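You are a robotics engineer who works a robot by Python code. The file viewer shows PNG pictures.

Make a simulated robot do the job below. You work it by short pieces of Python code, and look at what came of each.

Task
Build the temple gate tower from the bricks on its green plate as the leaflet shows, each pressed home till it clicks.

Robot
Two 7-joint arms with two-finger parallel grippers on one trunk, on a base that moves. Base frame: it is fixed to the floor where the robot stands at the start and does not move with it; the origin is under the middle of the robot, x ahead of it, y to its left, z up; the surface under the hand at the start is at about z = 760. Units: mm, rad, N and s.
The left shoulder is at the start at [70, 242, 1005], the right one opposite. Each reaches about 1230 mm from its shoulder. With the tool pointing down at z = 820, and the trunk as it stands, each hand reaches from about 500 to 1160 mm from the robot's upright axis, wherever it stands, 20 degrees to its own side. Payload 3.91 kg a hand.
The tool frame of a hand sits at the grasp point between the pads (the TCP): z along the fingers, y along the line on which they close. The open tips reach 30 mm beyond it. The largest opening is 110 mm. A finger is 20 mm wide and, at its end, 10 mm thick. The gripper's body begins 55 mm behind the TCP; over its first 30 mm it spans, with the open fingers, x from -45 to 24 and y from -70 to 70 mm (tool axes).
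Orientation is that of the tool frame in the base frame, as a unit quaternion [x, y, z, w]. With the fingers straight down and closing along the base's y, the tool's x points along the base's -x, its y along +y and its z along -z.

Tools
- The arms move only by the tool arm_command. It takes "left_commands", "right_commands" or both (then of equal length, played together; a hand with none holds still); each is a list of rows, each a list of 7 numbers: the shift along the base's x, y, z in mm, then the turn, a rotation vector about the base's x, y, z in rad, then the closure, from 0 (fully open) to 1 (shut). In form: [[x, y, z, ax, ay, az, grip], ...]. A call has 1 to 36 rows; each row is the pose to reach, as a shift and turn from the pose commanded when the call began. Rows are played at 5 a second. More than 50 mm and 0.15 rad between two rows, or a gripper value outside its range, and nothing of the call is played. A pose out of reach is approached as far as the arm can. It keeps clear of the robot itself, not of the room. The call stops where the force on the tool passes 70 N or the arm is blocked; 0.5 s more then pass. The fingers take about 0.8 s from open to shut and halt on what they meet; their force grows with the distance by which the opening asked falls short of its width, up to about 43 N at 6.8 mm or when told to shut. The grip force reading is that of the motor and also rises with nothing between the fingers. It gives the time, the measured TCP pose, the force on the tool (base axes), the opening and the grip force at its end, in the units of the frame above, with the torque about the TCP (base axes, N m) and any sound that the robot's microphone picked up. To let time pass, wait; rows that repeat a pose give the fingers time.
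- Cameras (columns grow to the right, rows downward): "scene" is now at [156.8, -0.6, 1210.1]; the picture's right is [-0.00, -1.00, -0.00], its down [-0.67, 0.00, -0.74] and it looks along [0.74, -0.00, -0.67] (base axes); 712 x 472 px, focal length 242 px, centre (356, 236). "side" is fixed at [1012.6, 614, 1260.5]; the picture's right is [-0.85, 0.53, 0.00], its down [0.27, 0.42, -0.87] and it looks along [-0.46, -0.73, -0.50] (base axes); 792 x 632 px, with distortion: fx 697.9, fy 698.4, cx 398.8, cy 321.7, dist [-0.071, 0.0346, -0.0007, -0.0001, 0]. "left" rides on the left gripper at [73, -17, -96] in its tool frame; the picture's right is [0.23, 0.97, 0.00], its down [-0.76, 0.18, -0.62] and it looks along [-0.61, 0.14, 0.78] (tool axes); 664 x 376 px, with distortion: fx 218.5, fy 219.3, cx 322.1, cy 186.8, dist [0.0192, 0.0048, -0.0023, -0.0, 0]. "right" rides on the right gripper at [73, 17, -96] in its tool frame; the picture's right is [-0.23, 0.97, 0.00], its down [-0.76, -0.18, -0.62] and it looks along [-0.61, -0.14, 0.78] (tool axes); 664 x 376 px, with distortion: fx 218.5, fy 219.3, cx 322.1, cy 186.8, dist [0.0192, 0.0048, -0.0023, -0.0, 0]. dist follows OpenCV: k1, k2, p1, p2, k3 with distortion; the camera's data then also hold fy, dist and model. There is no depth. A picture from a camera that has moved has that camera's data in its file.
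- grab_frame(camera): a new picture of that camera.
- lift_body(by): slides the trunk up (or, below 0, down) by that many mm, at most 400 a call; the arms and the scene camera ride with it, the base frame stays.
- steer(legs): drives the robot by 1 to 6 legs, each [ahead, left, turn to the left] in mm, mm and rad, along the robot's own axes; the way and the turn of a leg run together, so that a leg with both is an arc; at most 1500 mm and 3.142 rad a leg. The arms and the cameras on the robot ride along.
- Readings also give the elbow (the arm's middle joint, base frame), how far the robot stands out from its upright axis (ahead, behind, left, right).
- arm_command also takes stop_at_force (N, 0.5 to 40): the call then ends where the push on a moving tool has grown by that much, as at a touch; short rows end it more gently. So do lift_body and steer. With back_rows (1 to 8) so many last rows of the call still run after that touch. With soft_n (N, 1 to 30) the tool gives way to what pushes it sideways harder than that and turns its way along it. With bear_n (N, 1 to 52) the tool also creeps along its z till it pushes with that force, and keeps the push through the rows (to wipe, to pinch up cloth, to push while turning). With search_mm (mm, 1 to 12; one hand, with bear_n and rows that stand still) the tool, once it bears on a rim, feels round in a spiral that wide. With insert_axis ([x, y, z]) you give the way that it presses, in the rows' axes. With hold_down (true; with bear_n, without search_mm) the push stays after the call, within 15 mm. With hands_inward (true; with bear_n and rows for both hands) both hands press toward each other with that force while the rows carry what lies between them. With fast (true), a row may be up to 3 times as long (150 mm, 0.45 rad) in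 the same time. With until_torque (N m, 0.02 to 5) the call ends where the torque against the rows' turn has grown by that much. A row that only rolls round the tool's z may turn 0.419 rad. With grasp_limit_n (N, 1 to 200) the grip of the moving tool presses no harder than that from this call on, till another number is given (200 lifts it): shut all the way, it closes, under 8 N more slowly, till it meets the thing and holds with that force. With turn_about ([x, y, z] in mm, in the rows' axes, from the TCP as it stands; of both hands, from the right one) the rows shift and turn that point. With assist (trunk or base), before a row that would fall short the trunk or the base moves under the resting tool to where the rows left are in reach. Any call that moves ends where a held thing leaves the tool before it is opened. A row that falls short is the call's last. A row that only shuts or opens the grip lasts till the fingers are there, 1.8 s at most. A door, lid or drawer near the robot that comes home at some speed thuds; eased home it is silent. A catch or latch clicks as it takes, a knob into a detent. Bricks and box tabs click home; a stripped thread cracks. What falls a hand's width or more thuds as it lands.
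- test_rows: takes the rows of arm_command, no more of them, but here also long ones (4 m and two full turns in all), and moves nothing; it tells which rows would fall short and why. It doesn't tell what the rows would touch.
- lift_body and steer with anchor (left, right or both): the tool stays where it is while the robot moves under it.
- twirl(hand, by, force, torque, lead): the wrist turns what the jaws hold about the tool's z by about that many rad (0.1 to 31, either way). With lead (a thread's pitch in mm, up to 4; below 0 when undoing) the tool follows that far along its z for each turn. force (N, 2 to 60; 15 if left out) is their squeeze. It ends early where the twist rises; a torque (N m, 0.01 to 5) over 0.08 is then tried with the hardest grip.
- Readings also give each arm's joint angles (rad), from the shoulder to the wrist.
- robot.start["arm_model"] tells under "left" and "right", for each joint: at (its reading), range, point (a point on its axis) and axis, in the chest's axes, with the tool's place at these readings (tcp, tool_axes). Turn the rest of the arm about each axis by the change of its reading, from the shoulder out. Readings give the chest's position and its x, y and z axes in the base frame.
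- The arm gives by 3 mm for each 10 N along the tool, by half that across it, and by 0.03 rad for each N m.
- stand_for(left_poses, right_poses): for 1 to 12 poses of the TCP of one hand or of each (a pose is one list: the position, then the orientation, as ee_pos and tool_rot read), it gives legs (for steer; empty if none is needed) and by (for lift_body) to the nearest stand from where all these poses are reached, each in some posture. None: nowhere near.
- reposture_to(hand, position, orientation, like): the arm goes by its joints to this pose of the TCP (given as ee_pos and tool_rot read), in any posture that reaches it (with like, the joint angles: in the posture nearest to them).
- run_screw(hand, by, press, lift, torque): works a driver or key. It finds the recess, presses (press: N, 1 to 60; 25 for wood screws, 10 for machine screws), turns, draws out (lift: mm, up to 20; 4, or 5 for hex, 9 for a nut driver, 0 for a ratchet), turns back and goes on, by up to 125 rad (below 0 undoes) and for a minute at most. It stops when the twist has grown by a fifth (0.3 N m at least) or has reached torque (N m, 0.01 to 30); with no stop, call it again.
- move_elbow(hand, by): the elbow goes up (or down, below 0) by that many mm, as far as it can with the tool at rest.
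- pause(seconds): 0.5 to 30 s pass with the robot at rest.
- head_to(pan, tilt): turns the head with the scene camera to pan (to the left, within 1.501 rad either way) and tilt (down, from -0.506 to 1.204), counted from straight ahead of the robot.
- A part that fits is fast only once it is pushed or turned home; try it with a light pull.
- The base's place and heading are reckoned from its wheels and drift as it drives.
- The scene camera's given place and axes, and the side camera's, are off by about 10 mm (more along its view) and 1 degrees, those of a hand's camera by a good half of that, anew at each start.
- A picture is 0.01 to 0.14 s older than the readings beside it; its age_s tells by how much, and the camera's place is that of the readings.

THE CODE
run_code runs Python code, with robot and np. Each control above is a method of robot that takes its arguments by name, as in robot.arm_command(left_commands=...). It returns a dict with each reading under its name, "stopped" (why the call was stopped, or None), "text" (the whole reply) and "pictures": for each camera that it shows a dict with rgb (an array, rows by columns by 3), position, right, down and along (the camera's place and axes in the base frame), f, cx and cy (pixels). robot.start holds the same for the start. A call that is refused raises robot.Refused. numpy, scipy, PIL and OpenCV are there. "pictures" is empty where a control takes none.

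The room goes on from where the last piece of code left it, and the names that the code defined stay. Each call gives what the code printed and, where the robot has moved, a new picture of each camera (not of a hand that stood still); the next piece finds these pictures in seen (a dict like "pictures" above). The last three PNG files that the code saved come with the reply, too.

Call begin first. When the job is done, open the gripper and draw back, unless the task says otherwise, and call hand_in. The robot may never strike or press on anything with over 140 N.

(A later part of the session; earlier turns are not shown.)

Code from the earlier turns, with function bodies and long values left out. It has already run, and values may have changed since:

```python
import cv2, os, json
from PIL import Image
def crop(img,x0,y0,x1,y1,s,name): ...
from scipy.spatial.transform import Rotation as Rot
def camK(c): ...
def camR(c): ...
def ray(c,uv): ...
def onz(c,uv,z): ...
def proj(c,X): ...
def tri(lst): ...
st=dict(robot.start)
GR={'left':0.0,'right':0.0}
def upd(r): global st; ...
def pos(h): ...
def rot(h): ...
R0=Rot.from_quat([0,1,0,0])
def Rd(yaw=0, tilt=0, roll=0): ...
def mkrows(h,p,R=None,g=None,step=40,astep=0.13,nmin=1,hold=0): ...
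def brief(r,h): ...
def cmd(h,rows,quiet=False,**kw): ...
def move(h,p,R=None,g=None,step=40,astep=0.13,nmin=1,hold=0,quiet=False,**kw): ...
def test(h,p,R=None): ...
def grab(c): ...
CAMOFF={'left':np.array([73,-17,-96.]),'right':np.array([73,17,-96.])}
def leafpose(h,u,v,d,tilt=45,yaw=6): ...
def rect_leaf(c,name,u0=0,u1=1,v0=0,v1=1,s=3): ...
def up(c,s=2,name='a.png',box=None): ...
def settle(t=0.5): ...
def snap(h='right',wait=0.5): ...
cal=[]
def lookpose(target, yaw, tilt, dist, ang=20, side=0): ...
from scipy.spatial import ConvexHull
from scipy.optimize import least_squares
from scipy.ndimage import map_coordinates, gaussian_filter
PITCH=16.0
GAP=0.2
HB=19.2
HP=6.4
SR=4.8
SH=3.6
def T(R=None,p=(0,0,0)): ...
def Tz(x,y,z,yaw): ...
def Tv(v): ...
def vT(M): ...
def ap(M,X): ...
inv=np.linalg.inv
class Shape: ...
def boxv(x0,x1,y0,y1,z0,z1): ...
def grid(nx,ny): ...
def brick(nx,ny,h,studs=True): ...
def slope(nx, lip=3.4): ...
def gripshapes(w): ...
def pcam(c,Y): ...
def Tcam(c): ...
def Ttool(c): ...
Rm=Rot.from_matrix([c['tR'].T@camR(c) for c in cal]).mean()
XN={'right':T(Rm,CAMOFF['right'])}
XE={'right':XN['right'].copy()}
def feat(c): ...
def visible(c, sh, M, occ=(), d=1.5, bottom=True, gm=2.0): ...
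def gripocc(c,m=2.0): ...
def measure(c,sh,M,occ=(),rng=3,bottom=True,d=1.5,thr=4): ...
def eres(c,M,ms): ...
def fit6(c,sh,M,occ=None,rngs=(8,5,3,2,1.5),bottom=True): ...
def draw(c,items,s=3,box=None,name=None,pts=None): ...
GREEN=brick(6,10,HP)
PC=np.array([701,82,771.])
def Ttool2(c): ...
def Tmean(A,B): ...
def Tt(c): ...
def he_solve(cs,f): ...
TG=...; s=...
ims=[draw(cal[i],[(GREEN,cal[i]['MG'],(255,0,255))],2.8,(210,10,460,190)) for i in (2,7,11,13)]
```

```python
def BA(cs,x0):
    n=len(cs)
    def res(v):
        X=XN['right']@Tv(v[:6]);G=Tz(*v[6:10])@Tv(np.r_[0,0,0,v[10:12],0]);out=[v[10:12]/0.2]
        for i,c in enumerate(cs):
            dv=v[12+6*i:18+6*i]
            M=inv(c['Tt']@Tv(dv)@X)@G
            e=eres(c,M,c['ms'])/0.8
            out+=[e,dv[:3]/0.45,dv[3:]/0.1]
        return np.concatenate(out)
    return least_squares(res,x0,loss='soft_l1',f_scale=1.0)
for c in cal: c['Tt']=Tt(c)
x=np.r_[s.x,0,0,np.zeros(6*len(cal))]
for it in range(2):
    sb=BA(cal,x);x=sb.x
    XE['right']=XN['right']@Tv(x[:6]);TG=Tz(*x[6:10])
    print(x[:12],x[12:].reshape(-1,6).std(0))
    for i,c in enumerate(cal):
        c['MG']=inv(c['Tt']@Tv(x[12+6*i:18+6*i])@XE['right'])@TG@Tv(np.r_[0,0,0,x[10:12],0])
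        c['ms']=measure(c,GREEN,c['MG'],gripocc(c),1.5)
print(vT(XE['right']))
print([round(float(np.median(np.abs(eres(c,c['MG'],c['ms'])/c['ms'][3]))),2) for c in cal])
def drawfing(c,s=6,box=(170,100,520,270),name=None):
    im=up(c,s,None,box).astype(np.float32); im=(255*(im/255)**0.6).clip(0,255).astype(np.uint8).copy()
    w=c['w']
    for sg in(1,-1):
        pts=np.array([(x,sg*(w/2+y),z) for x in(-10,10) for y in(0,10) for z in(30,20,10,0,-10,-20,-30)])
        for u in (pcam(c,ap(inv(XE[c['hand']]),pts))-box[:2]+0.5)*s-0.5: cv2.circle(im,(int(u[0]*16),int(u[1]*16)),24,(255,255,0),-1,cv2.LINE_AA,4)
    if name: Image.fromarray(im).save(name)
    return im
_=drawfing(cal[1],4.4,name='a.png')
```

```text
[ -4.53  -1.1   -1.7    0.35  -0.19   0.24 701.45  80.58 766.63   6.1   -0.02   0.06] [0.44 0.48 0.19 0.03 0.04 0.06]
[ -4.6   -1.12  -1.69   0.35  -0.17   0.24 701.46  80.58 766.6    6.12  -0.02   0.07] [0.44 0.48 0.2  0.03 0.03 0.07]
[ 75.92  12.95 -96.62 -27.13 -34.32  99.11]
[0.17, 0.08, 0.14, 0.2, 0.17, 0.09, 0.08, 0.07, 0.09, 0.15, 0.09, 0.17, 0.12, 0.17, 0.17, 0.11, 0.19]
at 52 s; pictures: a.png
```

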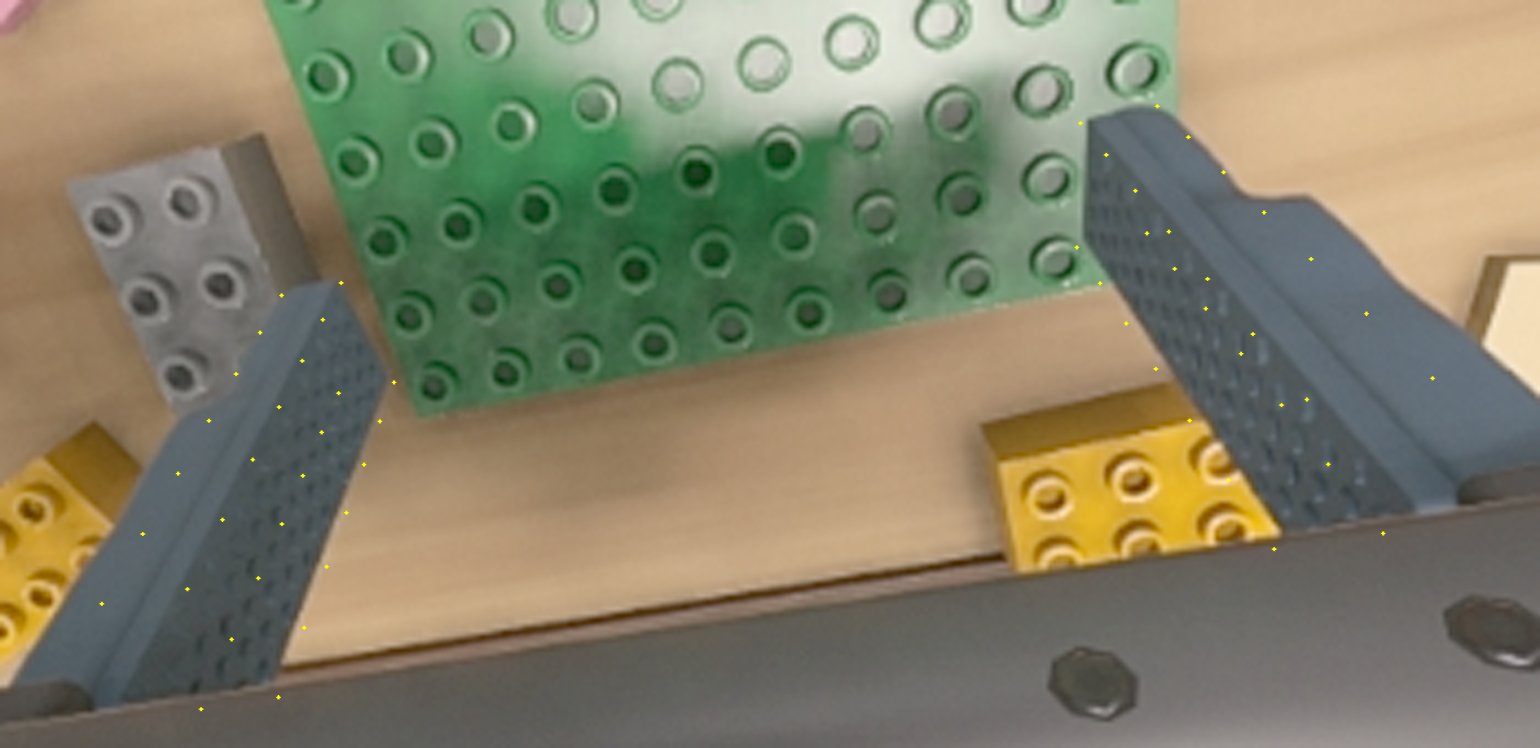

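```python
ZT=TG[2,3]
def Tc(c): return Tt(c)@XE[c['hand']]
sur=[]
for tgt in [(740,230),(640,230),(520,190),(540,90),(600,-130),(620,-240),(720,-230),(700,-110),(790,-100),(790,-220)]:
    p,R=lookpose([*tgt,775],6,0,215,19)
    move('right',p,R,quiet=True)
    c=snap(); sur.append(c); print(p,c['tp'],c['q'])
def ortho(c,x0,x1,y0,y1,z,s=2.0,Tcm=None):
    Tcm=Tc(c) if Tcm is None else Tcm
    xs=np.arange(x1,x0,-1/s);ys=np.arange(y1,y0,-1/s)
    yy,xx=np.meshgrid(ys,xs);X=np.c_[xx.ravel(),yy.ravel(),np.full(xx.size,z)]
    Y=ap(inv(Tcm),X);ok=Y[:,2]>20;Y[:,2]=np.maximum(Y[:,2],20)
    m=pcam(c,Y);H,W=c['rgb'].shape[:2]
    ok&=(m[:,0]>0)&(m[:,0]<W-1)&(m[:,1]>0)&(m[:,1]<H-1)&(np.abs(Y[:,0]/Y[:,2])<1.6)
    for s2,M2,mm in gripocc(c,3):
        Mi=inv(M2); ok&=~s2.blocks(Mi[:3,3],ap(Mi,Y),mm)
    m=m.reshape(*xx.shape,2).astype(np.float32)
    im=cv2.remap(c['rgb'],m[...,0],m[...,1],cv2.INTER_CUBIC)
    d=np.linalg.norm(X[:,:2]-Tcm[:2,3],axis=1);d[~ok]=1e9
    return im,d.reshape(xx.shape)
def mosaic(cs,x0,x1,y0,y1,z,s=2.0,name='a.png',gridd=50):
    best=None
    for c in cs:
        im,d=ortho(c,x0,x1,y0,y1,z,s)
        if best is None: best=im*0;bd=d*0+1e8
        k=d<bd;best[k]=im[k];bd[k]=d[k]
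    if gridd:
        for x in np.arange(np.ceil(x0/gridd)*gridd,x1,gridd):
            cv2.putText(best,'%d'%x,(2,int((x1-x)*s)+4),0,0.45,(255,255,255),1)
            for y in np.arange(np.ceil(y0/gridd)*gridd,y1,gridd):
                cv2.drawMarker(best,(int((y1-y)*s),int((x1-x)*s)),(0,255,255),0,7)
        for y in np.arange(np.ceil(y0/gridd)*gridd,y1,gridd): cv2.putText(best,'%d'%y,(int((y1-y)*s)-12,12),0,0.45,(255,255,255),1)
    if name: Image.fromarray(best).save(name)
    return best
_=mosaic(sur+[cal[0],cal[16],cal[10]],430,880,-350,350,ZT+HB,2.0)
```

```text
[743.72 223.35 882.29] [741.9 224.2 881.6] [1.702, 0.108, -1.562, 1.496, 1.695, -1.599, 1.286]
[643.72 223.35 882.29] [644.5 223.9 885.3] [1.719, 0.14, -1.555, 1.721, 1.716, -1.581, 1.48]
[523.72 183.35 882.29] [525.4 181.7 881.4] [1.731, 0.202, -1.538, 2.016, 1.731, -1.56, 1.71]
[543.72  83.35 882.29] [541.7  83.9 881.3] [1.726, 0.398, -1.534, 2.129, 1.733, -1.571, 1.623]
[ 603.72 -136.65  882.29] [ 603.7 -138.1  882.1] [1.721, 0.836, -1.546, 2.194, 1.724, -1.616, 1.253]
[ 623.72 -246.65  882.29] [ 623.1 -244.9  883.1] [1.709, 1.021, -1.538, 2.168, 1.709, -1.653, 1.052]
[ 723.72 -236.65  882.29] [ 724.6 -234.9  880.6] [1.705, 0.908, -1.564, 1.936, 1.682, -1.637, 0.932]
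[ 703.72 -116.65  882.29] [ 704.2 -117.4  883. ] [1.698, 0.731, -1.55, 1.955, 1.693, -1.628, 1.122]
[ 793.72 -106.65  882.29] [ 794.1 -106.5  881.8] [1.688, 0.639, -1.555, 1.733, 1.667, -1.63, 0.99]
[ 793.72 -226.65  882.29] [ 793.  -226.9  884.1] [1.71, 0.817, -1.574, 1.763, 1.674, -1.641, 0.85]
at 71 s; pictures: scene, right, side, a.png
```

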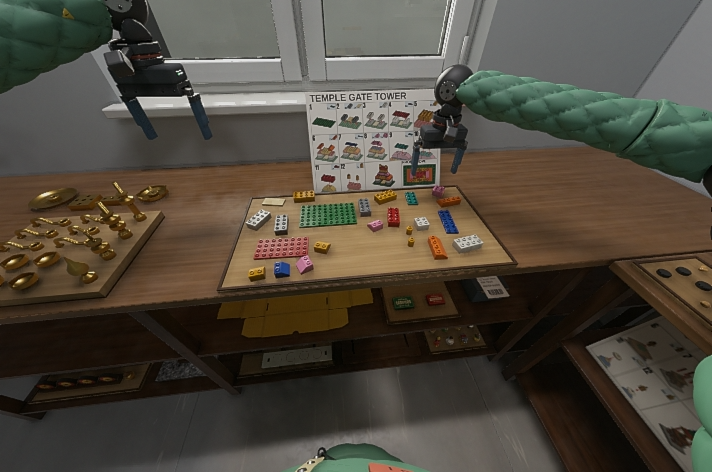

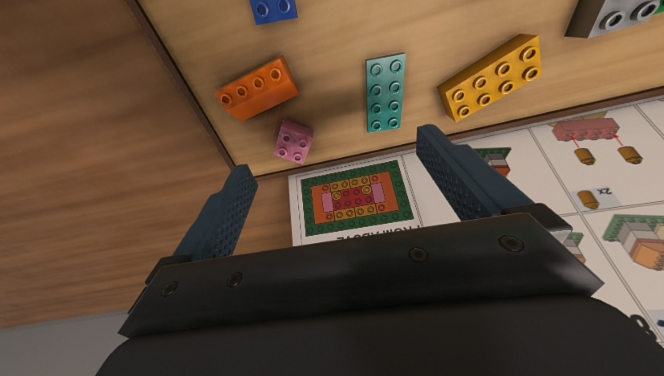

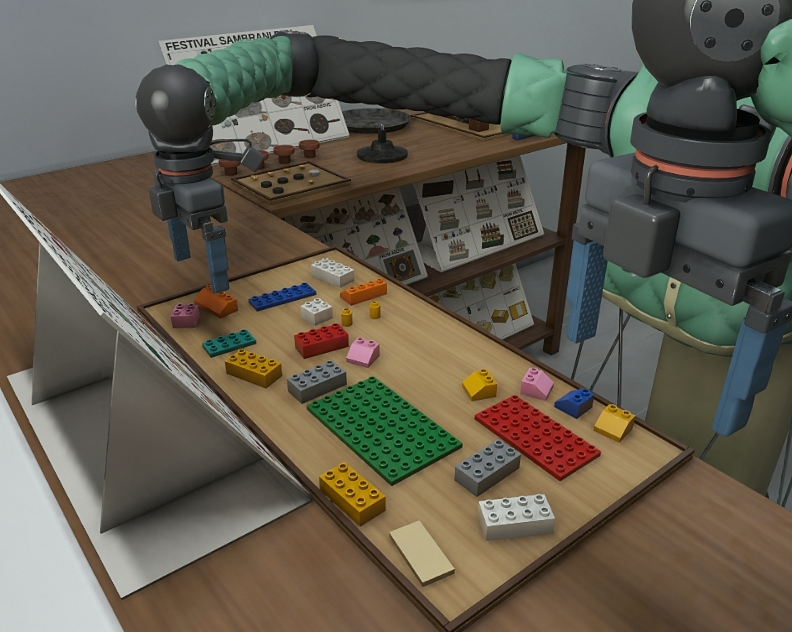

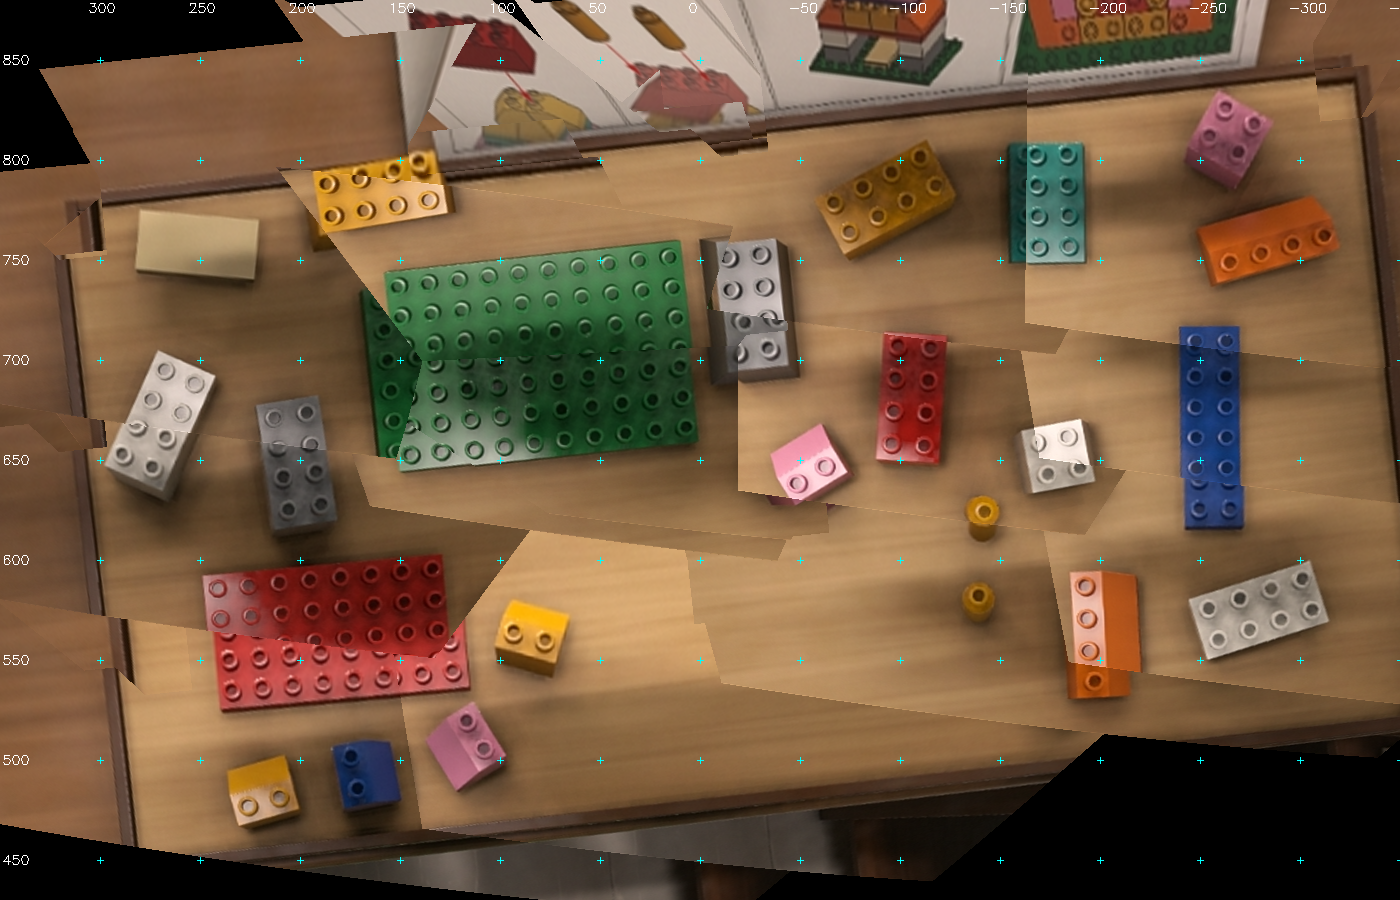

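```python
def cyl(r=7.8,h=HB,n=16):
    a=np.linspace(0,2*np.pi,n,endpoint=False)
    return Shape([(r*np.cos(t),r*np.sin(t),z) for t in a for z in(0,h)],[(0,0)],h)
B24=brick(4,2,HB);B22=brick(2,2,HB);TILE=brick(4,2,HP,False);P48=brick(8,4,HP);P26=brick(6,2,HP);P24=brick(4,2,HP);S24=slope(4);S22=slope(2);RND=cyl()
ini={'tile':(TILE,763,253,85),'whiteA':(B24,668,268,-25),'greyA':(B24,650,202,7),'redP':(P48,567,181,95),'yelA':(B24,780,158,98),
'greyB':(B24,728,-26,4),'yelB':(B24,781,-93,-62),'teal':(P24,783,-176,0),'pink':(B22,812,-265,-28),'orA':(S24,760,-283,-75),'blueP':(P26,668,-256,1),
'red':(B24,681,-106,-3),'pinkA':(S22,648,-56,-60),'white22':(B22,652,-179,10),'rndA':(RND,624,-141,0),'rndB':(RND,581,-139,0),'orB':(S24,564,-202,-178),
'whiteB':(B24,575,-279,-72),'ysA':(S22,562,84,-107),'pinkB':(S22,508,117,32),'blueS':(S22,493,167,-172),'ysB':(S22,485,218,-76)}
SH_={k:v[0] for k,v in ini.items()};W={k:Tz(v[1],v[2],ZT,v[3]) for k,v in ini.items()}
SH_['green']=GREEN;W['green']=TG
def occs(c,Tcm,name,m=0.5,near=110,skip=()):
    Ti=inv(Tcm)
    return gripocc(c)+[(SH_[k],Ti@W[k],m) for k in W if k!=name and k not in skip and np.linalg.norm(W[k][:2,3]-W[name][:2,3])<near]
def fitpart(name,cs,rngs=(5,3,2,1.5),freez=False,Tcs=None):
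    sh=SH_[name];M=W[name];Tcs=Tcs or [Tc(c) for c in cs]
    for rg in rngs:
        mss=[measure(c,sh,inv(t)@M,occs(c,t,name),rg) for c,t in zip(cs,Tcs)]
        f=lambda v:np.concatenate([eres(c,inv(t)@M@Tz(v[0],v[1],v[3]*freez,v[2]),ms) for c,t,ms in zip(cs,Tcs,mss) if len(ms[0])]+[v*0.02])
        s=least_squares(f,np.zeros(4),loss='cauchy',f_scale=max(0.4,rg/4)); v=s.x
        M=M@Tz(v[0],v[1],v[3]*freez,v[2])
    return M,sum(len(m[0]) for m in mss),np.median(np.abs(s.fun))
def nearviews(name,cs,n=3):
    sc=[]
    for c in cs:
        t=Tc(c);P_=visible(c,SH_[name],inv(t)@W[name],gripocc(c))[0];P0=SH_[name].samples()[0]
        sc.append(len(P_)/max(1,len(P0))/np.linalg.norm(t[:3,3]-W[name][:3,3])**2)
    return [cs[i] for i in np.argsort(sc)[::-1][:n]]
def thumb(c,names,Tcm=None,size=260,half=None,col=(0,255,255),Ms=None):
    Tcm=Tc(c) if Tcm is None else Tcm
    Ms=Ms or [inv(Tcm)@W[n] for n in names]
    uv=pcam(c,ap(Ms[0],SH_[names[0]].v));m=(uv.max(0)+uv.min(0))/2;h=int(half or (uv.max(0)-uv.min(0)).max()/2+10)
    H,Wd=c['rgb'].shape[:2];x0=int(np.clip(m[0]-h,0,Wd-2*h));y0=int(np.clip(m[1]-h,0,max(0,H-2*h)))
    im=draw(c,[(SH_[n],M,col) for n,M in zip(names,Ms)],size/(2*h),(x0,y0,x0+2*h,y0+2*h))
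    return cv2.resize(im,(size,size))
def sheet(ims,nc,name):
    ims=list(ims)+[ims[0]*0]*(-len(ims)%nc)
    Image.fromarray(np.vstack([np.hstack(ims[i:i+nc]) for i in range(0,len(ims),nc)])).save(name)
ims=[]
for k in ini:
    if k.startswith('rnd'): continue
    cs=nearviews(k,sur+cal)
    W[k],n,e=fitpart(k,cs); Mz=fitpart(k,cs,(1.5,1.5),True)[0]
    print(k,vT(W[k])[[0,1,5]],n,round(e,2),'z',round(Mz[2,3],1))
    ims.append(thumb(cs[0],[k]))
sheet(ims,5,'a.png')
```

```text
tile [764.56 253.07  85.41] 446 0.23 z 766.1
whiteA [669.73 269.6  -23.93] 566 0.41 z 767.3
greyA [649.26 202.2    9.06] 409 0.17 z 766.4
redP [567.6  183.06  95.15] 843 0.28 z 767.3
yelA [783.03 161.65  99.25] 469 0.14 z 767.6
greyB [727.17 -25.63   6.13] 458 0.14 z 766.7
yelB [781.68 -92.27 -62.1 ] 555 0.14 z 767.9
teal [ 783.38 -173.85    1.05] 522 0.3 z 767.3
pink [ 813.64 -264.69  -29.37] 366 0.15 z 767.1
orA [ 763.31 -284.52  -74.25] 615 0.15 z 767.3
blueP [ 669.92 -257.51    0.68] 615 0.17 z 766.7
red [ 681.72 -105.67   -3.69] 515 0.29 z 767.4
pinkA [648.76 -53.58 -65.31] 215 0.28 z 766.7
white22 [ 652.18 -178.89   10.54] 346 0.14 z 767.2
orB [ 563.69 -202.36 -176.73] 514 0.2 z 766.9
whiteB [ 575.4  -279.38  -72.35] 390 0.32 z 766.7
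ysA [ 565.33   84.33 -104.3 ] 290 0.31 z 767.1
pinkB [507.78 118.93  30.82] 408 0.21 z 767.5
blueS [ 494.39  166.41 -168.2 ] 327 0.46 z 769.0
ysB [486.8  220.25 -73.87] 209 0.23 z 769.8
at 71 s; pictures: a.png
```

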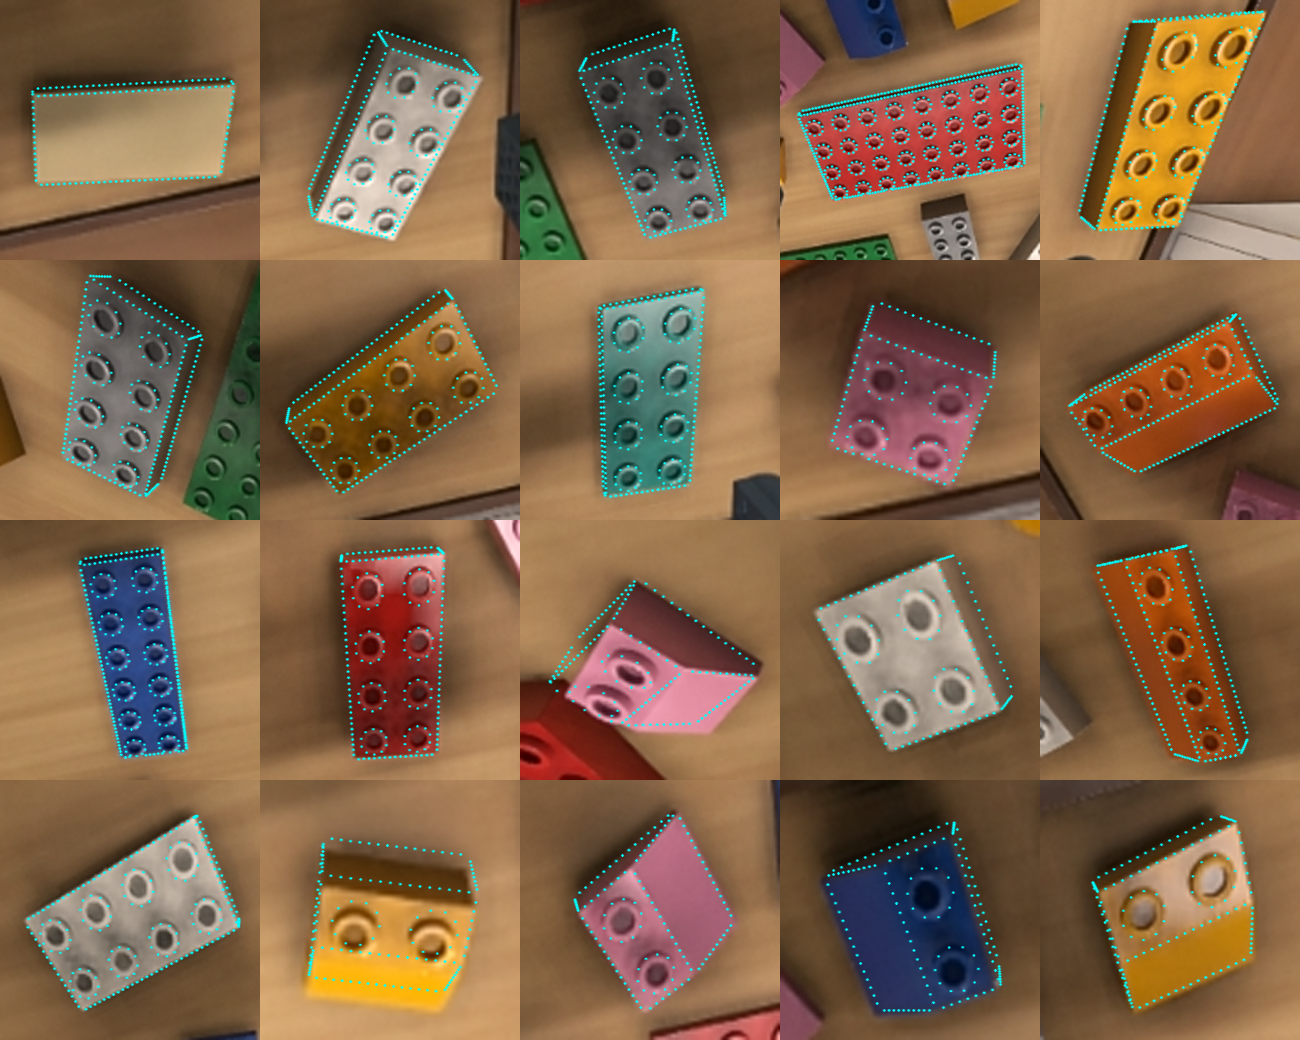

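```python
def gw(w): return float(np.clip(1-w/110.,0,1))
def yawof(M): return float(np.degrees(np.arctan2(M[1,0],M[0,0])))
def wrap(a,c=0): return (a-c+180)%360-180+c
def rel(dp=(0,0,0),rv=(0,0,0),g=None,n=None,hold=0,h='right',quiet=False,step=40,**kw):
    dp=np.array(dp,float);rv=np.array(rv,float);g=GR[h] if g is None else g
    n=n or max(1,int(np.ceil(np.linalg.norm(dp)/step)),int(np.ceil(np.linalg.norm(rv)/0.13)))
    rows=[list(map(float,np.r_[dp*i/n,rv*i/n,g])) for i in list(range(1,n+1))+[n]*hold]
    return cmd(h,rows,quiet,**kw)
def delta(Tfrom,Tto):
    return Tto[:3,3]-Tfrom[:3,3], Rot.from_matrix(Tto[:3,:3]@Tfrom[:3,:3].T).as_rotvec()
def score(name,M,cs,Tcs):
    tot=0;n=0
    for c,t in zip(cs,Tcs):
        oc=occs(c,t,name);ms=measure(c,SH_[name],inv(t)@M,oc,1.5);nv=len(visible(c,SH_[name],inv(t)@M,oc)[0])
        if len(ms[0]): tot+=(ms[3]*np.exp(-0.5*(eres(c,inv(t)@M,ms)/ms[3]/0.6)**2)).sum()
        n+=nv
    return tot/max(n,1)
def refit(name,cs,spread=2.5,ntry=7,rngs=(3,2,1.5),seed=0):
    Tcs=[Tc(c) for c in cs];M0=W[name].copy();best=(-1,None);rs=np.random.RandomState(seed)
    for i in range(ntry):
        W[name]=M0@Tz(*(rs.randn(2)*spread*(i>0)),0,rs.randn()*spread*(i>0))
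        M=fitpart(name,cs,rngs,Tcs=Tcs)[0];sc=score(name,M,cs,Tcs)
        if sc>best[0]: best=(sc,M)
    W[name]=best[1]; return best[0]
for k in ('pinkA','ysA','ysB','blueS','whiteA'):
    sc=refit(k,nearviews(k,sur+cal),ntry=12);print(k,vT(W[k])[[0,1,5]],round(sc,2))
def poly(name):
    v=ap(W[name],SH_[name].v)[:,:2];return v[ConvexHull(v).vertices]
def pdist(A,B):
    best=-1e9
    for Pq,Q in((A,B),(B,A)):
        for i in range(len(Pq)):
            e=Pq[(i+1)%len(Pq)]-Pq[i];n=np.array([e[1],-e[0]])/np.linalg.norm(e)
            a=Pq@n;b=Q@n;best=max(best,b.min()-a.max(),a.min()-b.max())
    return best
def fingclear(Tg,w,name):
    out=[]
    for sg in(1,-1):
        F=ap(Tg,[(-10.5,sg*w/2,30),(10.5,sg*w/2,30),(10.5,sg*(w/2+12),30),(-10.5,sg*(w/2+12),30)])[:,:2]
        out+= [(round(float(pdist(F,poly(k))),1),k) for k in W if k!=name]
    return sorted(out)[:3]
def gripT(name,gy,tip,off=(0,0)):
    # tool pose in the part's frame: tool yaw gy (0: closes along the part's y), tips 'tip' above the part's bottom
    return T(Rd(gy),(off[0],off[1],tip+30))
JOB={}
def hover(name,gy,tip,w,off=(0,0),hz=32,via=875):
    G=gripT(name,gy,tip,off);JOB.clear();JOB.update(name=name,G=G,w=w)
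    Tg=W[name]@G;print('tool yaw',wrap(yawof(W[name])+gy,60),'clear',fingclear(Tg,w,name))
    goto(Tg[:3,3]+[0,0,hz],wrap(yawof(W[name])+gy,60),gw(w),via)
def curyaw(): return wrap(yawof((rot('right')*R0.inv()).as_matrix()),60)
def goto(p,yaw,g=None,via=875):
    p0=pos('right');y0=curyaw();g=GR['right'] if g is None else g
    zz=max(via,p[2],p0[2]) if np.linalg.norm(p[:2]-p0[:2])>12 else max(p[2],p0[2])
    if zz-p0[2]>3: move('right',[p0[0],p0[1],zz],quiet=True,step=30)
    if abs(yaw-y0)>150: move('right',[(p0[0]+p[0])/2,(p0[1]+p[1])/2,zz],Rd((yaw+y0)/2),g,quiet=True)
    move('right',[p[0],p[1],zz],Rd(yaw),g,quiet=True,nmin=3)
    if zz-p[2]>1: move('right',p,Rd(yaw),g,quiet=True,step=20)
def aim(ntry=5,spread=1.2,name_='a.png'):
    name=JOB['name'];c=snap();JOB['c']=c;old=W[name].copy()
    sc=refit(name,[c],spread,ntry)
    dp,rv=delta(Tt(c),W[name]@JOB['G'])
    print('fit shift',vT(inv(old)@W[name])[[0,1,5]],'score',round(sc,2),'to go',dp,np.degrees(rv),'w',c['w'])
    JOB['dp']=dp;JOB['rv']=rv
    if name_: Image.fromarray(thumb(c,[name],size=600,half=75)).save(name_)
    return dp,rv
hover('greyA',0,7,46)
aim()
```

```text
pinkA [649.92 -51.59 -58.78] 0.34
ysA [ 568.2    83.41 -105.59] 0.49
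ysB [486.88 220.27 -73.74] 0.43
blueS [ 494.39  166.42 -168.19] 0.35
whiteA [669.73 269.59 -23.94] 0.36
tool yaw 9.05772066798582 clear [(11.2, 'green'), (19.0, 'whiteA'), (38.4, 'redP')]
fit shift [-1.61  0.18  0.03] score 0.55 to go [  0.14  -0.04 -32.33] [-0.04  0.24 -0.09] w 46.1
at 76 s; pictures: scene, right, side, a.png
```

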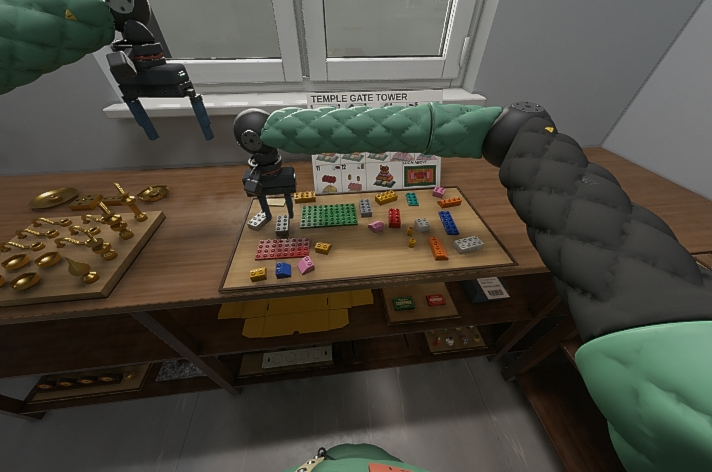

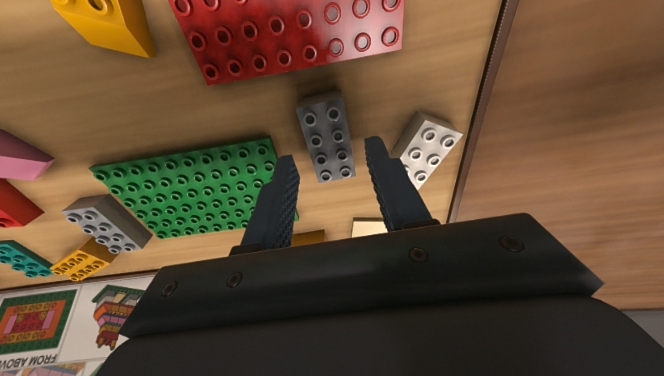

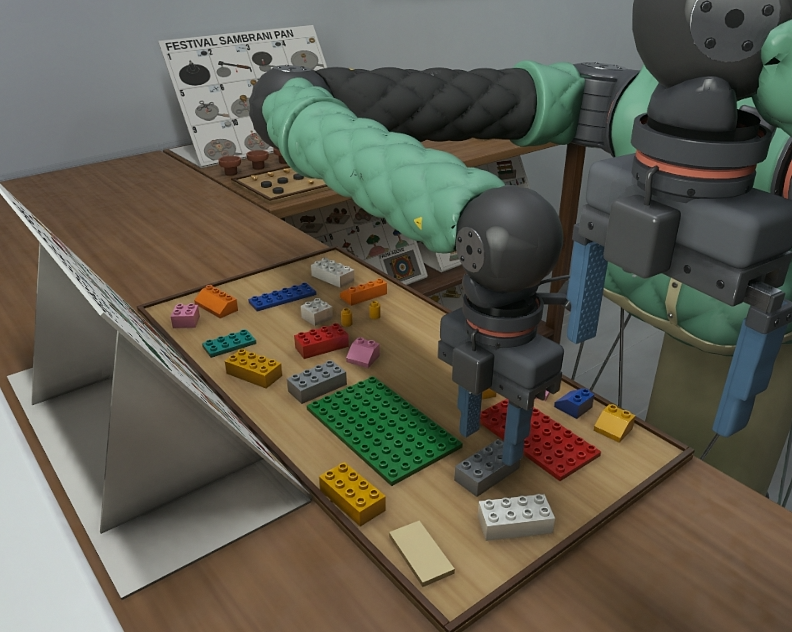

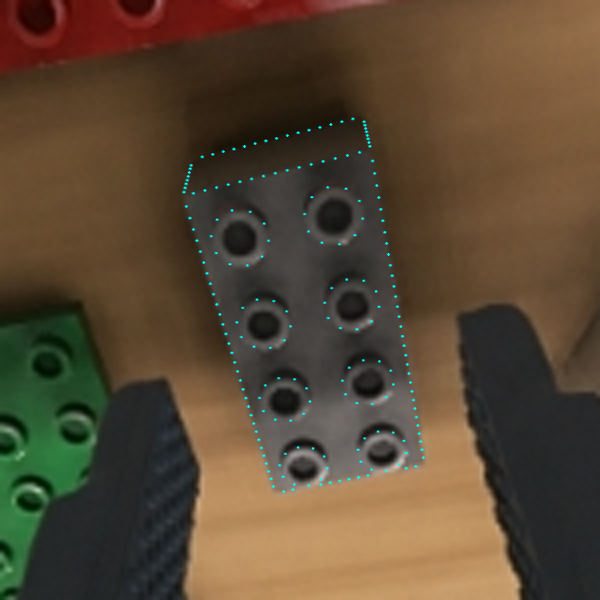

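```python
rel(JOB['dp'],JOB['rv'],n=4,stop_at_force=6)
c=snap();print('tool',vT(Tt(c))[:3])
r=rel([0,0,-10],n=20,stop_at_force=2.5)
print(r['text'])
c=snap();print('tool',vT(Tt(c))[:3],st['right_force'])
Image.fromarray(thumb(c,['greyA'],size=700,half=75)).save('a.png')
```

```text
right t 77.4 pos [648.5, 202.0, 803.9] F [0.5, 0.2, 0.3] T [0.01, 0.04, 0.0] w 46.1 gf 0.1 stop None 
tool [647.85 201.9  803.51]
right t 81.3 pos [649.3, 202.8, 799.1] F [-0.6, -0.6, -0.4] T [0.01, -0.01, 0.03] w 46.0 gf 0.0 stop stopped in row 15 (right hand): the force on the tool changed by as much as was asked; the commanded pose now lies on the row's line, as far along as the tool got 
time: 81.3
left_ee_pos: [678.2, 380.3, 1029.4]
left_tool_rot: [0.0, 1.0, 0.001, -0.001]
left_force: [0.6, 0.4, 0.1]
left_torque: [-0.02, 0.02, -0.02]
left_grip_width: 110.0
left_grip_force: 0.0
left_joint angles: [1.848, 1.11, -1.44, 1.923, -1.323, 1.878, -2.283]
left_elbow: [332.7, 709.5, 1066.4]
right_ee_pos: [649.3, 202.8, 799.1]
right_tool_rot: [-0.081, 0.997, 0.0, 0.003]
right_force: [-0.6, -0.6, -0.4]
right_torque: [0.01, -0.01, 0.03]
right_grip_width: 46.0
right_grip_force: 0.0
right_joint angles: [1.627, 0.178, -1.616, 1.765, 1.604, -1.52, 1.426]
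right_elbow: [607.2, -300.6, 1016.0]
right joints allow a turn about the tool's z of: [1.571, -4.363]
trunk travel left (down, up): [-434.0, 506.0]
robot x, y, heading: [0.6, -0.2, 0.002]
stands out: [742.0, 270.0, 802.0, 360.0]
chest position: [9.7, 3.4, 987.3]
chest axes: [[1.0, 0.0, -0.0095], [0.0, 1.0, -0.004], [0.0095, 0.004, 0.9999]]
head pan, tilt: [-0.002, 0.731]
stopped in row 15 (right hand): the force on the tool changed by as much as was asked; the commanded pose now lies on the row's line, as far along as the tool got
tool [649.07 202.34 799.13] [-0.4, 1.1, 0.5]
at 82 s; pictures: scene, right, side, a.png
```

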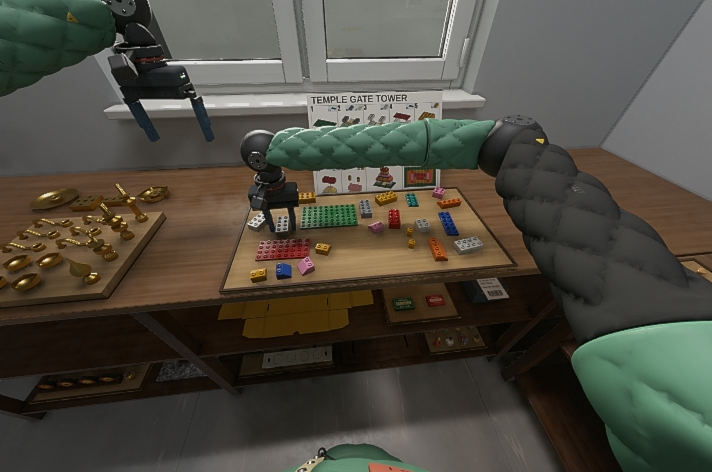

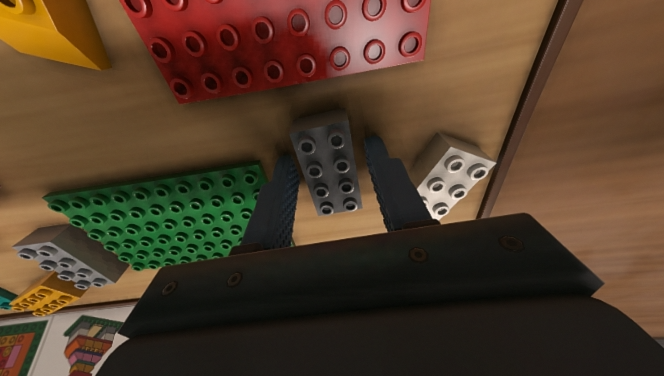

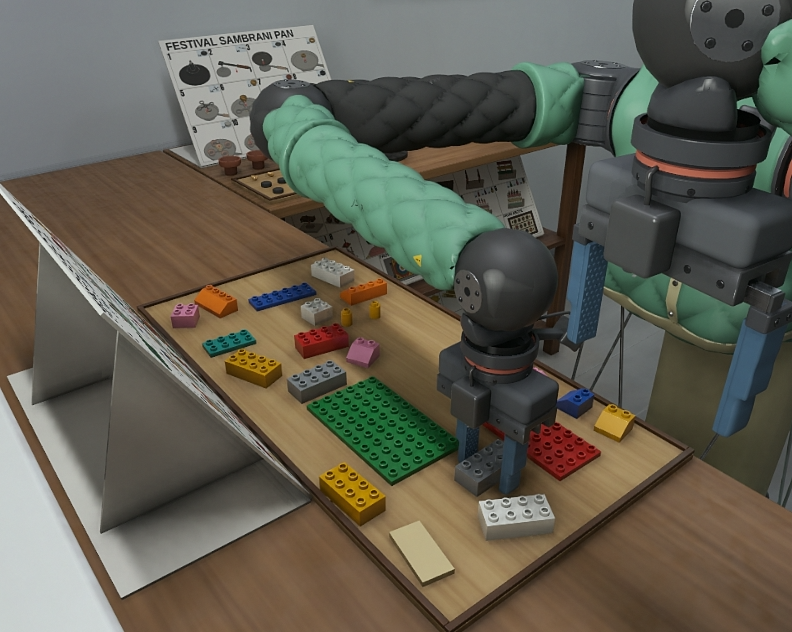

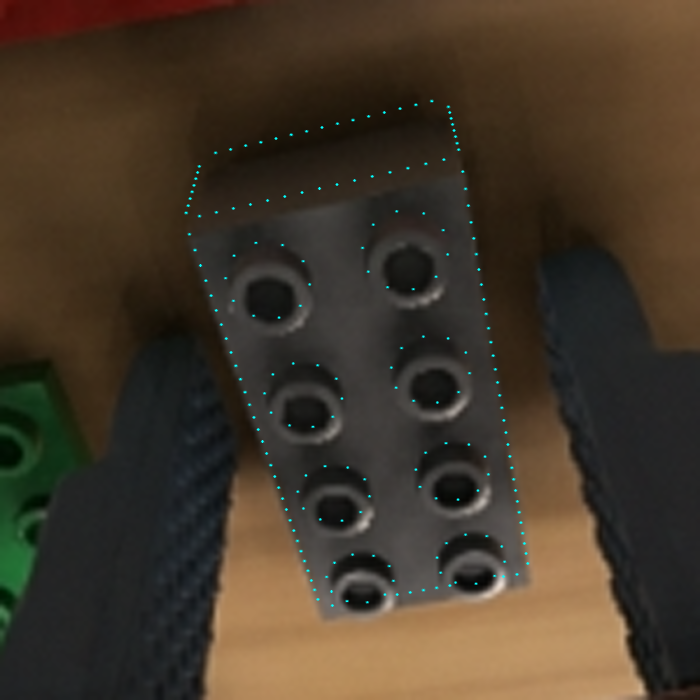

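```python
def asm_fit(c,names,Tcm=None,rngs=(3,2,1.5),skip=(),extra=(),prior=(1.5,0.4,0.07,0.5),d=1.5):
    # world correction D so that the parts D@W[name] fit the picture; returns corrected camera pose
    Tcm=Tc(c) if Tcm is None else Tcm; T0=Tcm.copy(); v=np.zeros(6)
    def cam(v):
        M=T0.copy();M[:3,3]+=v[:3];M[:3,:3]=Rot.from_rotvec(np.radians(v[3:])).as_matrix()@T0[:3,:3];return M
    sg=np.array([prior[0],prior[0],prior[1],prior[2],prior[2],prior[3]])
    for rg in rngs:
        t=cam(v)
        mss=[measure(c,SH_[n],inv(t)@W[n],occs(c,t,n,skip=skip,near=130)+list(extra),rg,d=d) for n in names]
        def f(v):
            ti=inv(cam(v));return np.concatenate([eres(c,ti@W[n],ms) for n,ms in zip(names,mss) if len(ms[0])]+[v/sg*0.5])
        s=least_squares(f,v,loss='cauchy',f_scale=max(0.4,rg/4));v=s.x
    return cam(v),v,sum(len(m[0]) for m in mss),float(np.median(np.abs(s.fun)))
for i in range(6):
    c=snap(wait=1.0);t,v,n,e=asm_fit(c,['green','redP','greyA'])
    print('read',Tt(c)[:3,3],'vis',(t@inv(XE['right']))[:3,3],v[3:],n,round(e,2),'F',st['right_force'])
    if st['right_force'][2]>6: break
    rel([0,0,-0.8],n=2,quiet=True)
```

```text
read [649.07 202.34 799.13] vis [649.05 202.28 797.12] [-0.44  0.97 -0.07] 453 0.09 F [-0.5, -0.2, 1.4]
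read [649.08 202.14 799.08] vis [649.04 202.16 797.13] [-0.43  0.99 -0.06] 459 0.1 F [0.9, 1.4, 2.6]
read [649.06 202.14 799.12] vis [649.04 202.15 797.13] [-0.43  0.98 -0.06] 453 0.09 F [0.1, 0.7, 4.2]
read [649.04 202.13 799.11] vis [649.06 202.15 797.12] [-0.43  1.   -0.06] 451 0.1 F [1.5, 1.4, 6.3]
at 87 s; pictures: scene, side
```

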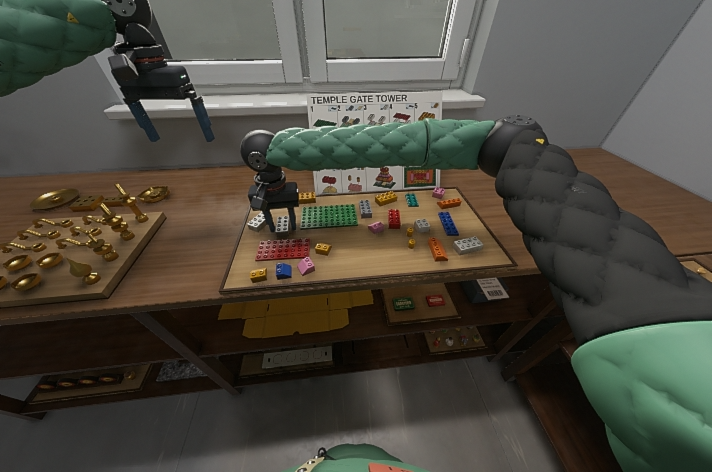

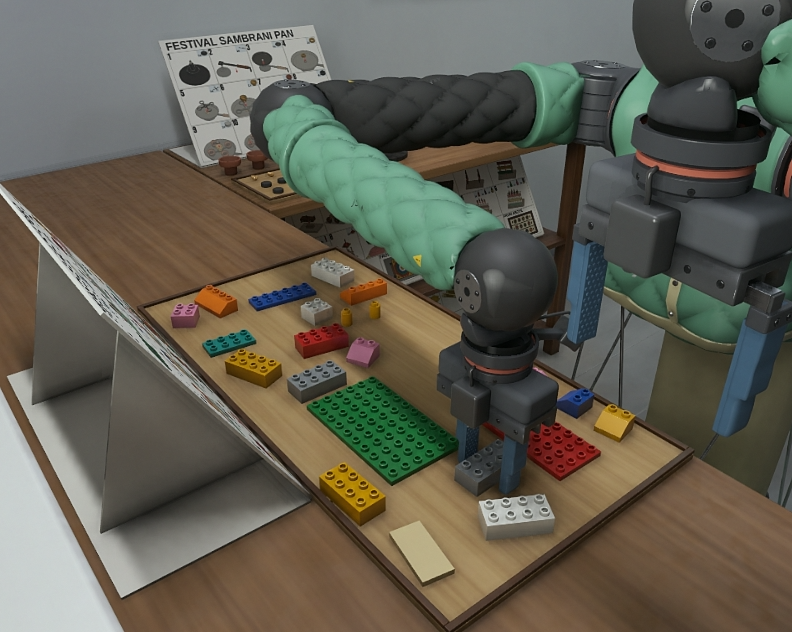

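```python
ct=c
rel([0,0,9.4],n=3)
print('read',vT(Tt(ct)@inv(T(R0))),ct['tp'],Ttool2(ct)[:3,3])
ims=[]
for n in ('green','redP','greyA','whiteA','greyB'):
    t0=Tc(ct)
    M,ms,e=fit6(ct,SH_[n],inv(t0)@W[n],occs(ct,t0,n),rngs=(4,3,2,1.5))
    print(n,vT(t0@M),vT(W[n]),len(ms[0]),round(e,2))
    ims.append((SH_[n],M,(0,255,255)))
_=draw(ct,ims,2.6,(20,0,540,290),'a.png')
c=snap();print(Tt(c)[:3,3],c['tp'])
for n in ('green','redP','greyA','whiteA','greyB'):
    t0=Tc(c)
    M,ms,e=fit6(c,SH_[n],inv(t0)@W[n],occs(c,t0,n),rngs=(4,3,2,1.5))
    print(n,vT(t0@M),len(ms[0]),round(e,2))
```

```text
right t 88.3 pos [648.2, 201.6, 805.1] F [0.2, -0.5, 0.2] T [-0.01, -0.02, -0.01] w 46.1 gf 0.1 stop None 
read [649.04 202.13 799.11   0.03  -0.3    9.23] [649.3 202.6 799.1] [648.78 201.67 799.11]
green [701.8   81.57 769.13   0.4   -1.26   6.35] [701.46  80.58 766.6    0.     0.     6.12] 234 0.13
redP [568.04 183.46 767.47   0.08  -0.5   95.27] [567.6  183.06 766.6    0.     0.    95.15] 117 0.1
greyA [648.93 202.33 768.13   0.24   0.23   9.02] [647.64 202.13 766.6    0.     0.     9.09] 129 0.09
whiteA [670.25 270.92 767.82   0.71  -0.18 -23.79] [669.73 269.59 766.6    0.     0.   -23.94] 84 0.08
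greyB [729.07 -25.29 767.6   -0.13  -0.34   6.24] [727.17 -25.63 766.6    0.     0.     6.13] 102 0.09
[648.15 201.77 805.02] [648.3 201.6 804.7]
green [701.65  79.38 766.17  -0.2   -0.07   6.  ] 242 0.15
redP [567.33 182.66 766.63  -0.23   0.11  95.14] 117 0.09
greyA [648.27 201.18 767.23   0.2    0.29   9.08] 136 0.09
whiteA [669.52 269.64 767.03   0.51  -0.14 -23.84] 87 0.08
greyB [728.99 -28.02 765.9   -0.34  -0.22   6.18] 109 0.09
at 89 s; pictures: scene, right, side, a.png
```

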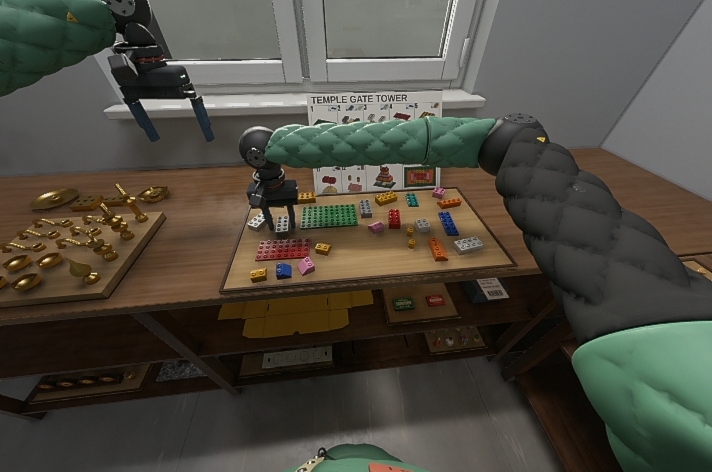

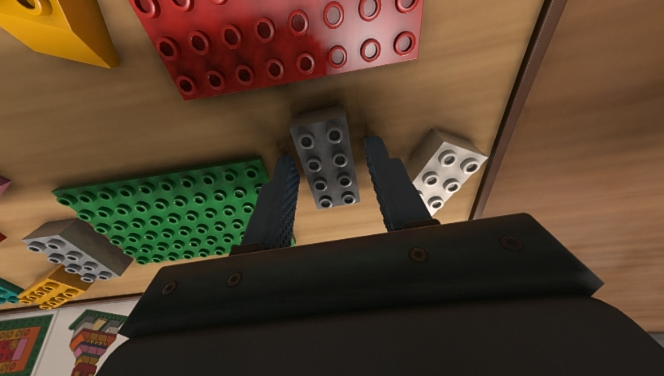

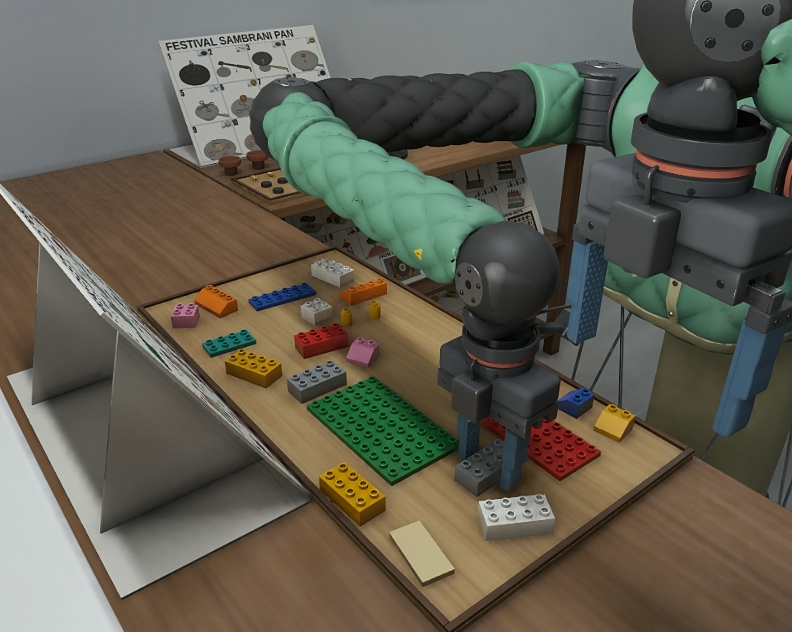

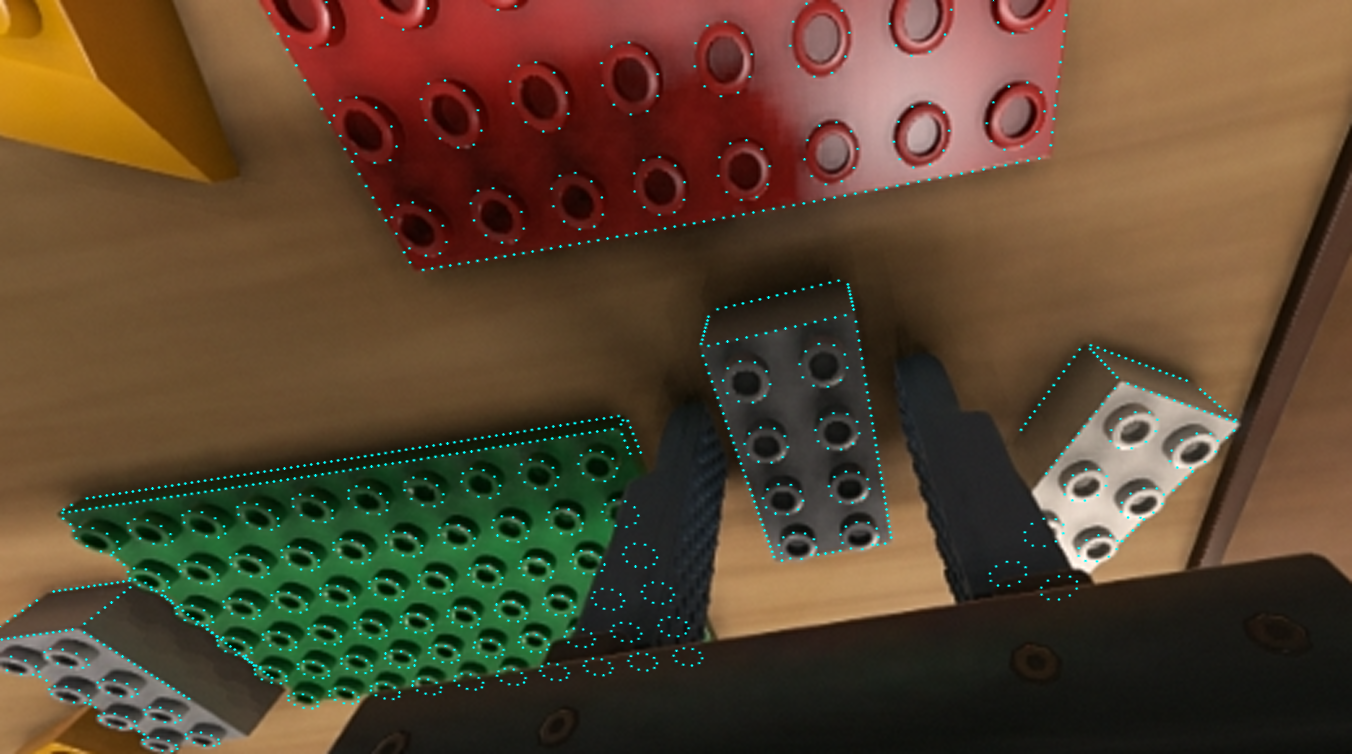

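```python
TIP=31.3
def gripT(name,gy,tip,off=(0,0)): return T(Rd(gy),(off[0],off[1],tip+TIP))
JOB['G']=gripT('greyA',0,6.4)
r=rel(g=gw(36),n=1,quiet=True)
r=rel(g=1.0,n=1,hold=3)
r=rel([0,0,40],n=4)
def inhand(c,name,H0,ntry=5,rngs=(3,2,1.5),sg=(2,0.5,1.0,0.7,1.5,0.5),seed=0):
    # H: part pose in the tool frame
    Xi=inv(XE['right']);sh=SH_[name];oc=gripocc(c,0.3);rs=np.random.RandomState(seed);best=(-1,);sg=np.array(sg)
    def Hv(v):
        M=H0.copy();M[:3,3]+=v[:3];M[:3,:3]=Rot.from_rotvec(np.radians(v[3:])).as_matrix()@H0[:3,:3];return M
    for i in range(ntry):
        v=rs.randn(6)*sg*0.5*(i>0)
        for rg in rngs:
            ms=measure(c,sh,Xi@Hv(v),oc,rg,d=1.0)
            s=least_squares(lambda v:np.r_[eres(c,Xi@Hv(v),ms),v/sg*0.6],v,loss='cauchy',f_scale=max(0.4,rg/4));v=s.x
        ms=measure(c,sh,Xi@Hv(v),oc,1.5,d=1.0);nv=len(visible(c,sh,Xi@Hv(v),oc,1.0)[0])
        sc=(ms[3]*np.exp(-0.5*(eres(c,Xi@Hv(v),ms)/ms[3]/0.5)**2)).sum()/max(nv,1)
        if sc>best[0]: best=(sc,Hv(v),v,nv)
    return best
c=snap()
sc,H,v,nv=inhand(c,'greyA',inv(JOB['G']));print(sc,v,nv);JOB['H']=H
Image.fromarray(thumb(c,['greyA'],size=700,half=75,Ms=[inv(XE['right'])@H])).save('a.png')
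```

```text
right t 90.6 pos [648.2, 201.4, 805.1] F [-0.5, 0.6, 1.6] T [0.03, -0.05, 0.04] w 30.3 gf 42.5 stop None 
right t 91.8 pos [647.7, 202.5, 845.7] F [0.3, -1.1, 0.3] T [0.02, 0.02, 0.01] w 30.3 gf 43.7 stop None 
0.5341394120115511 [-0.34  0.08  0.96  0.17  0.09  0.13] 164
at 92 s; pictures: scene, right, side, a.png
```

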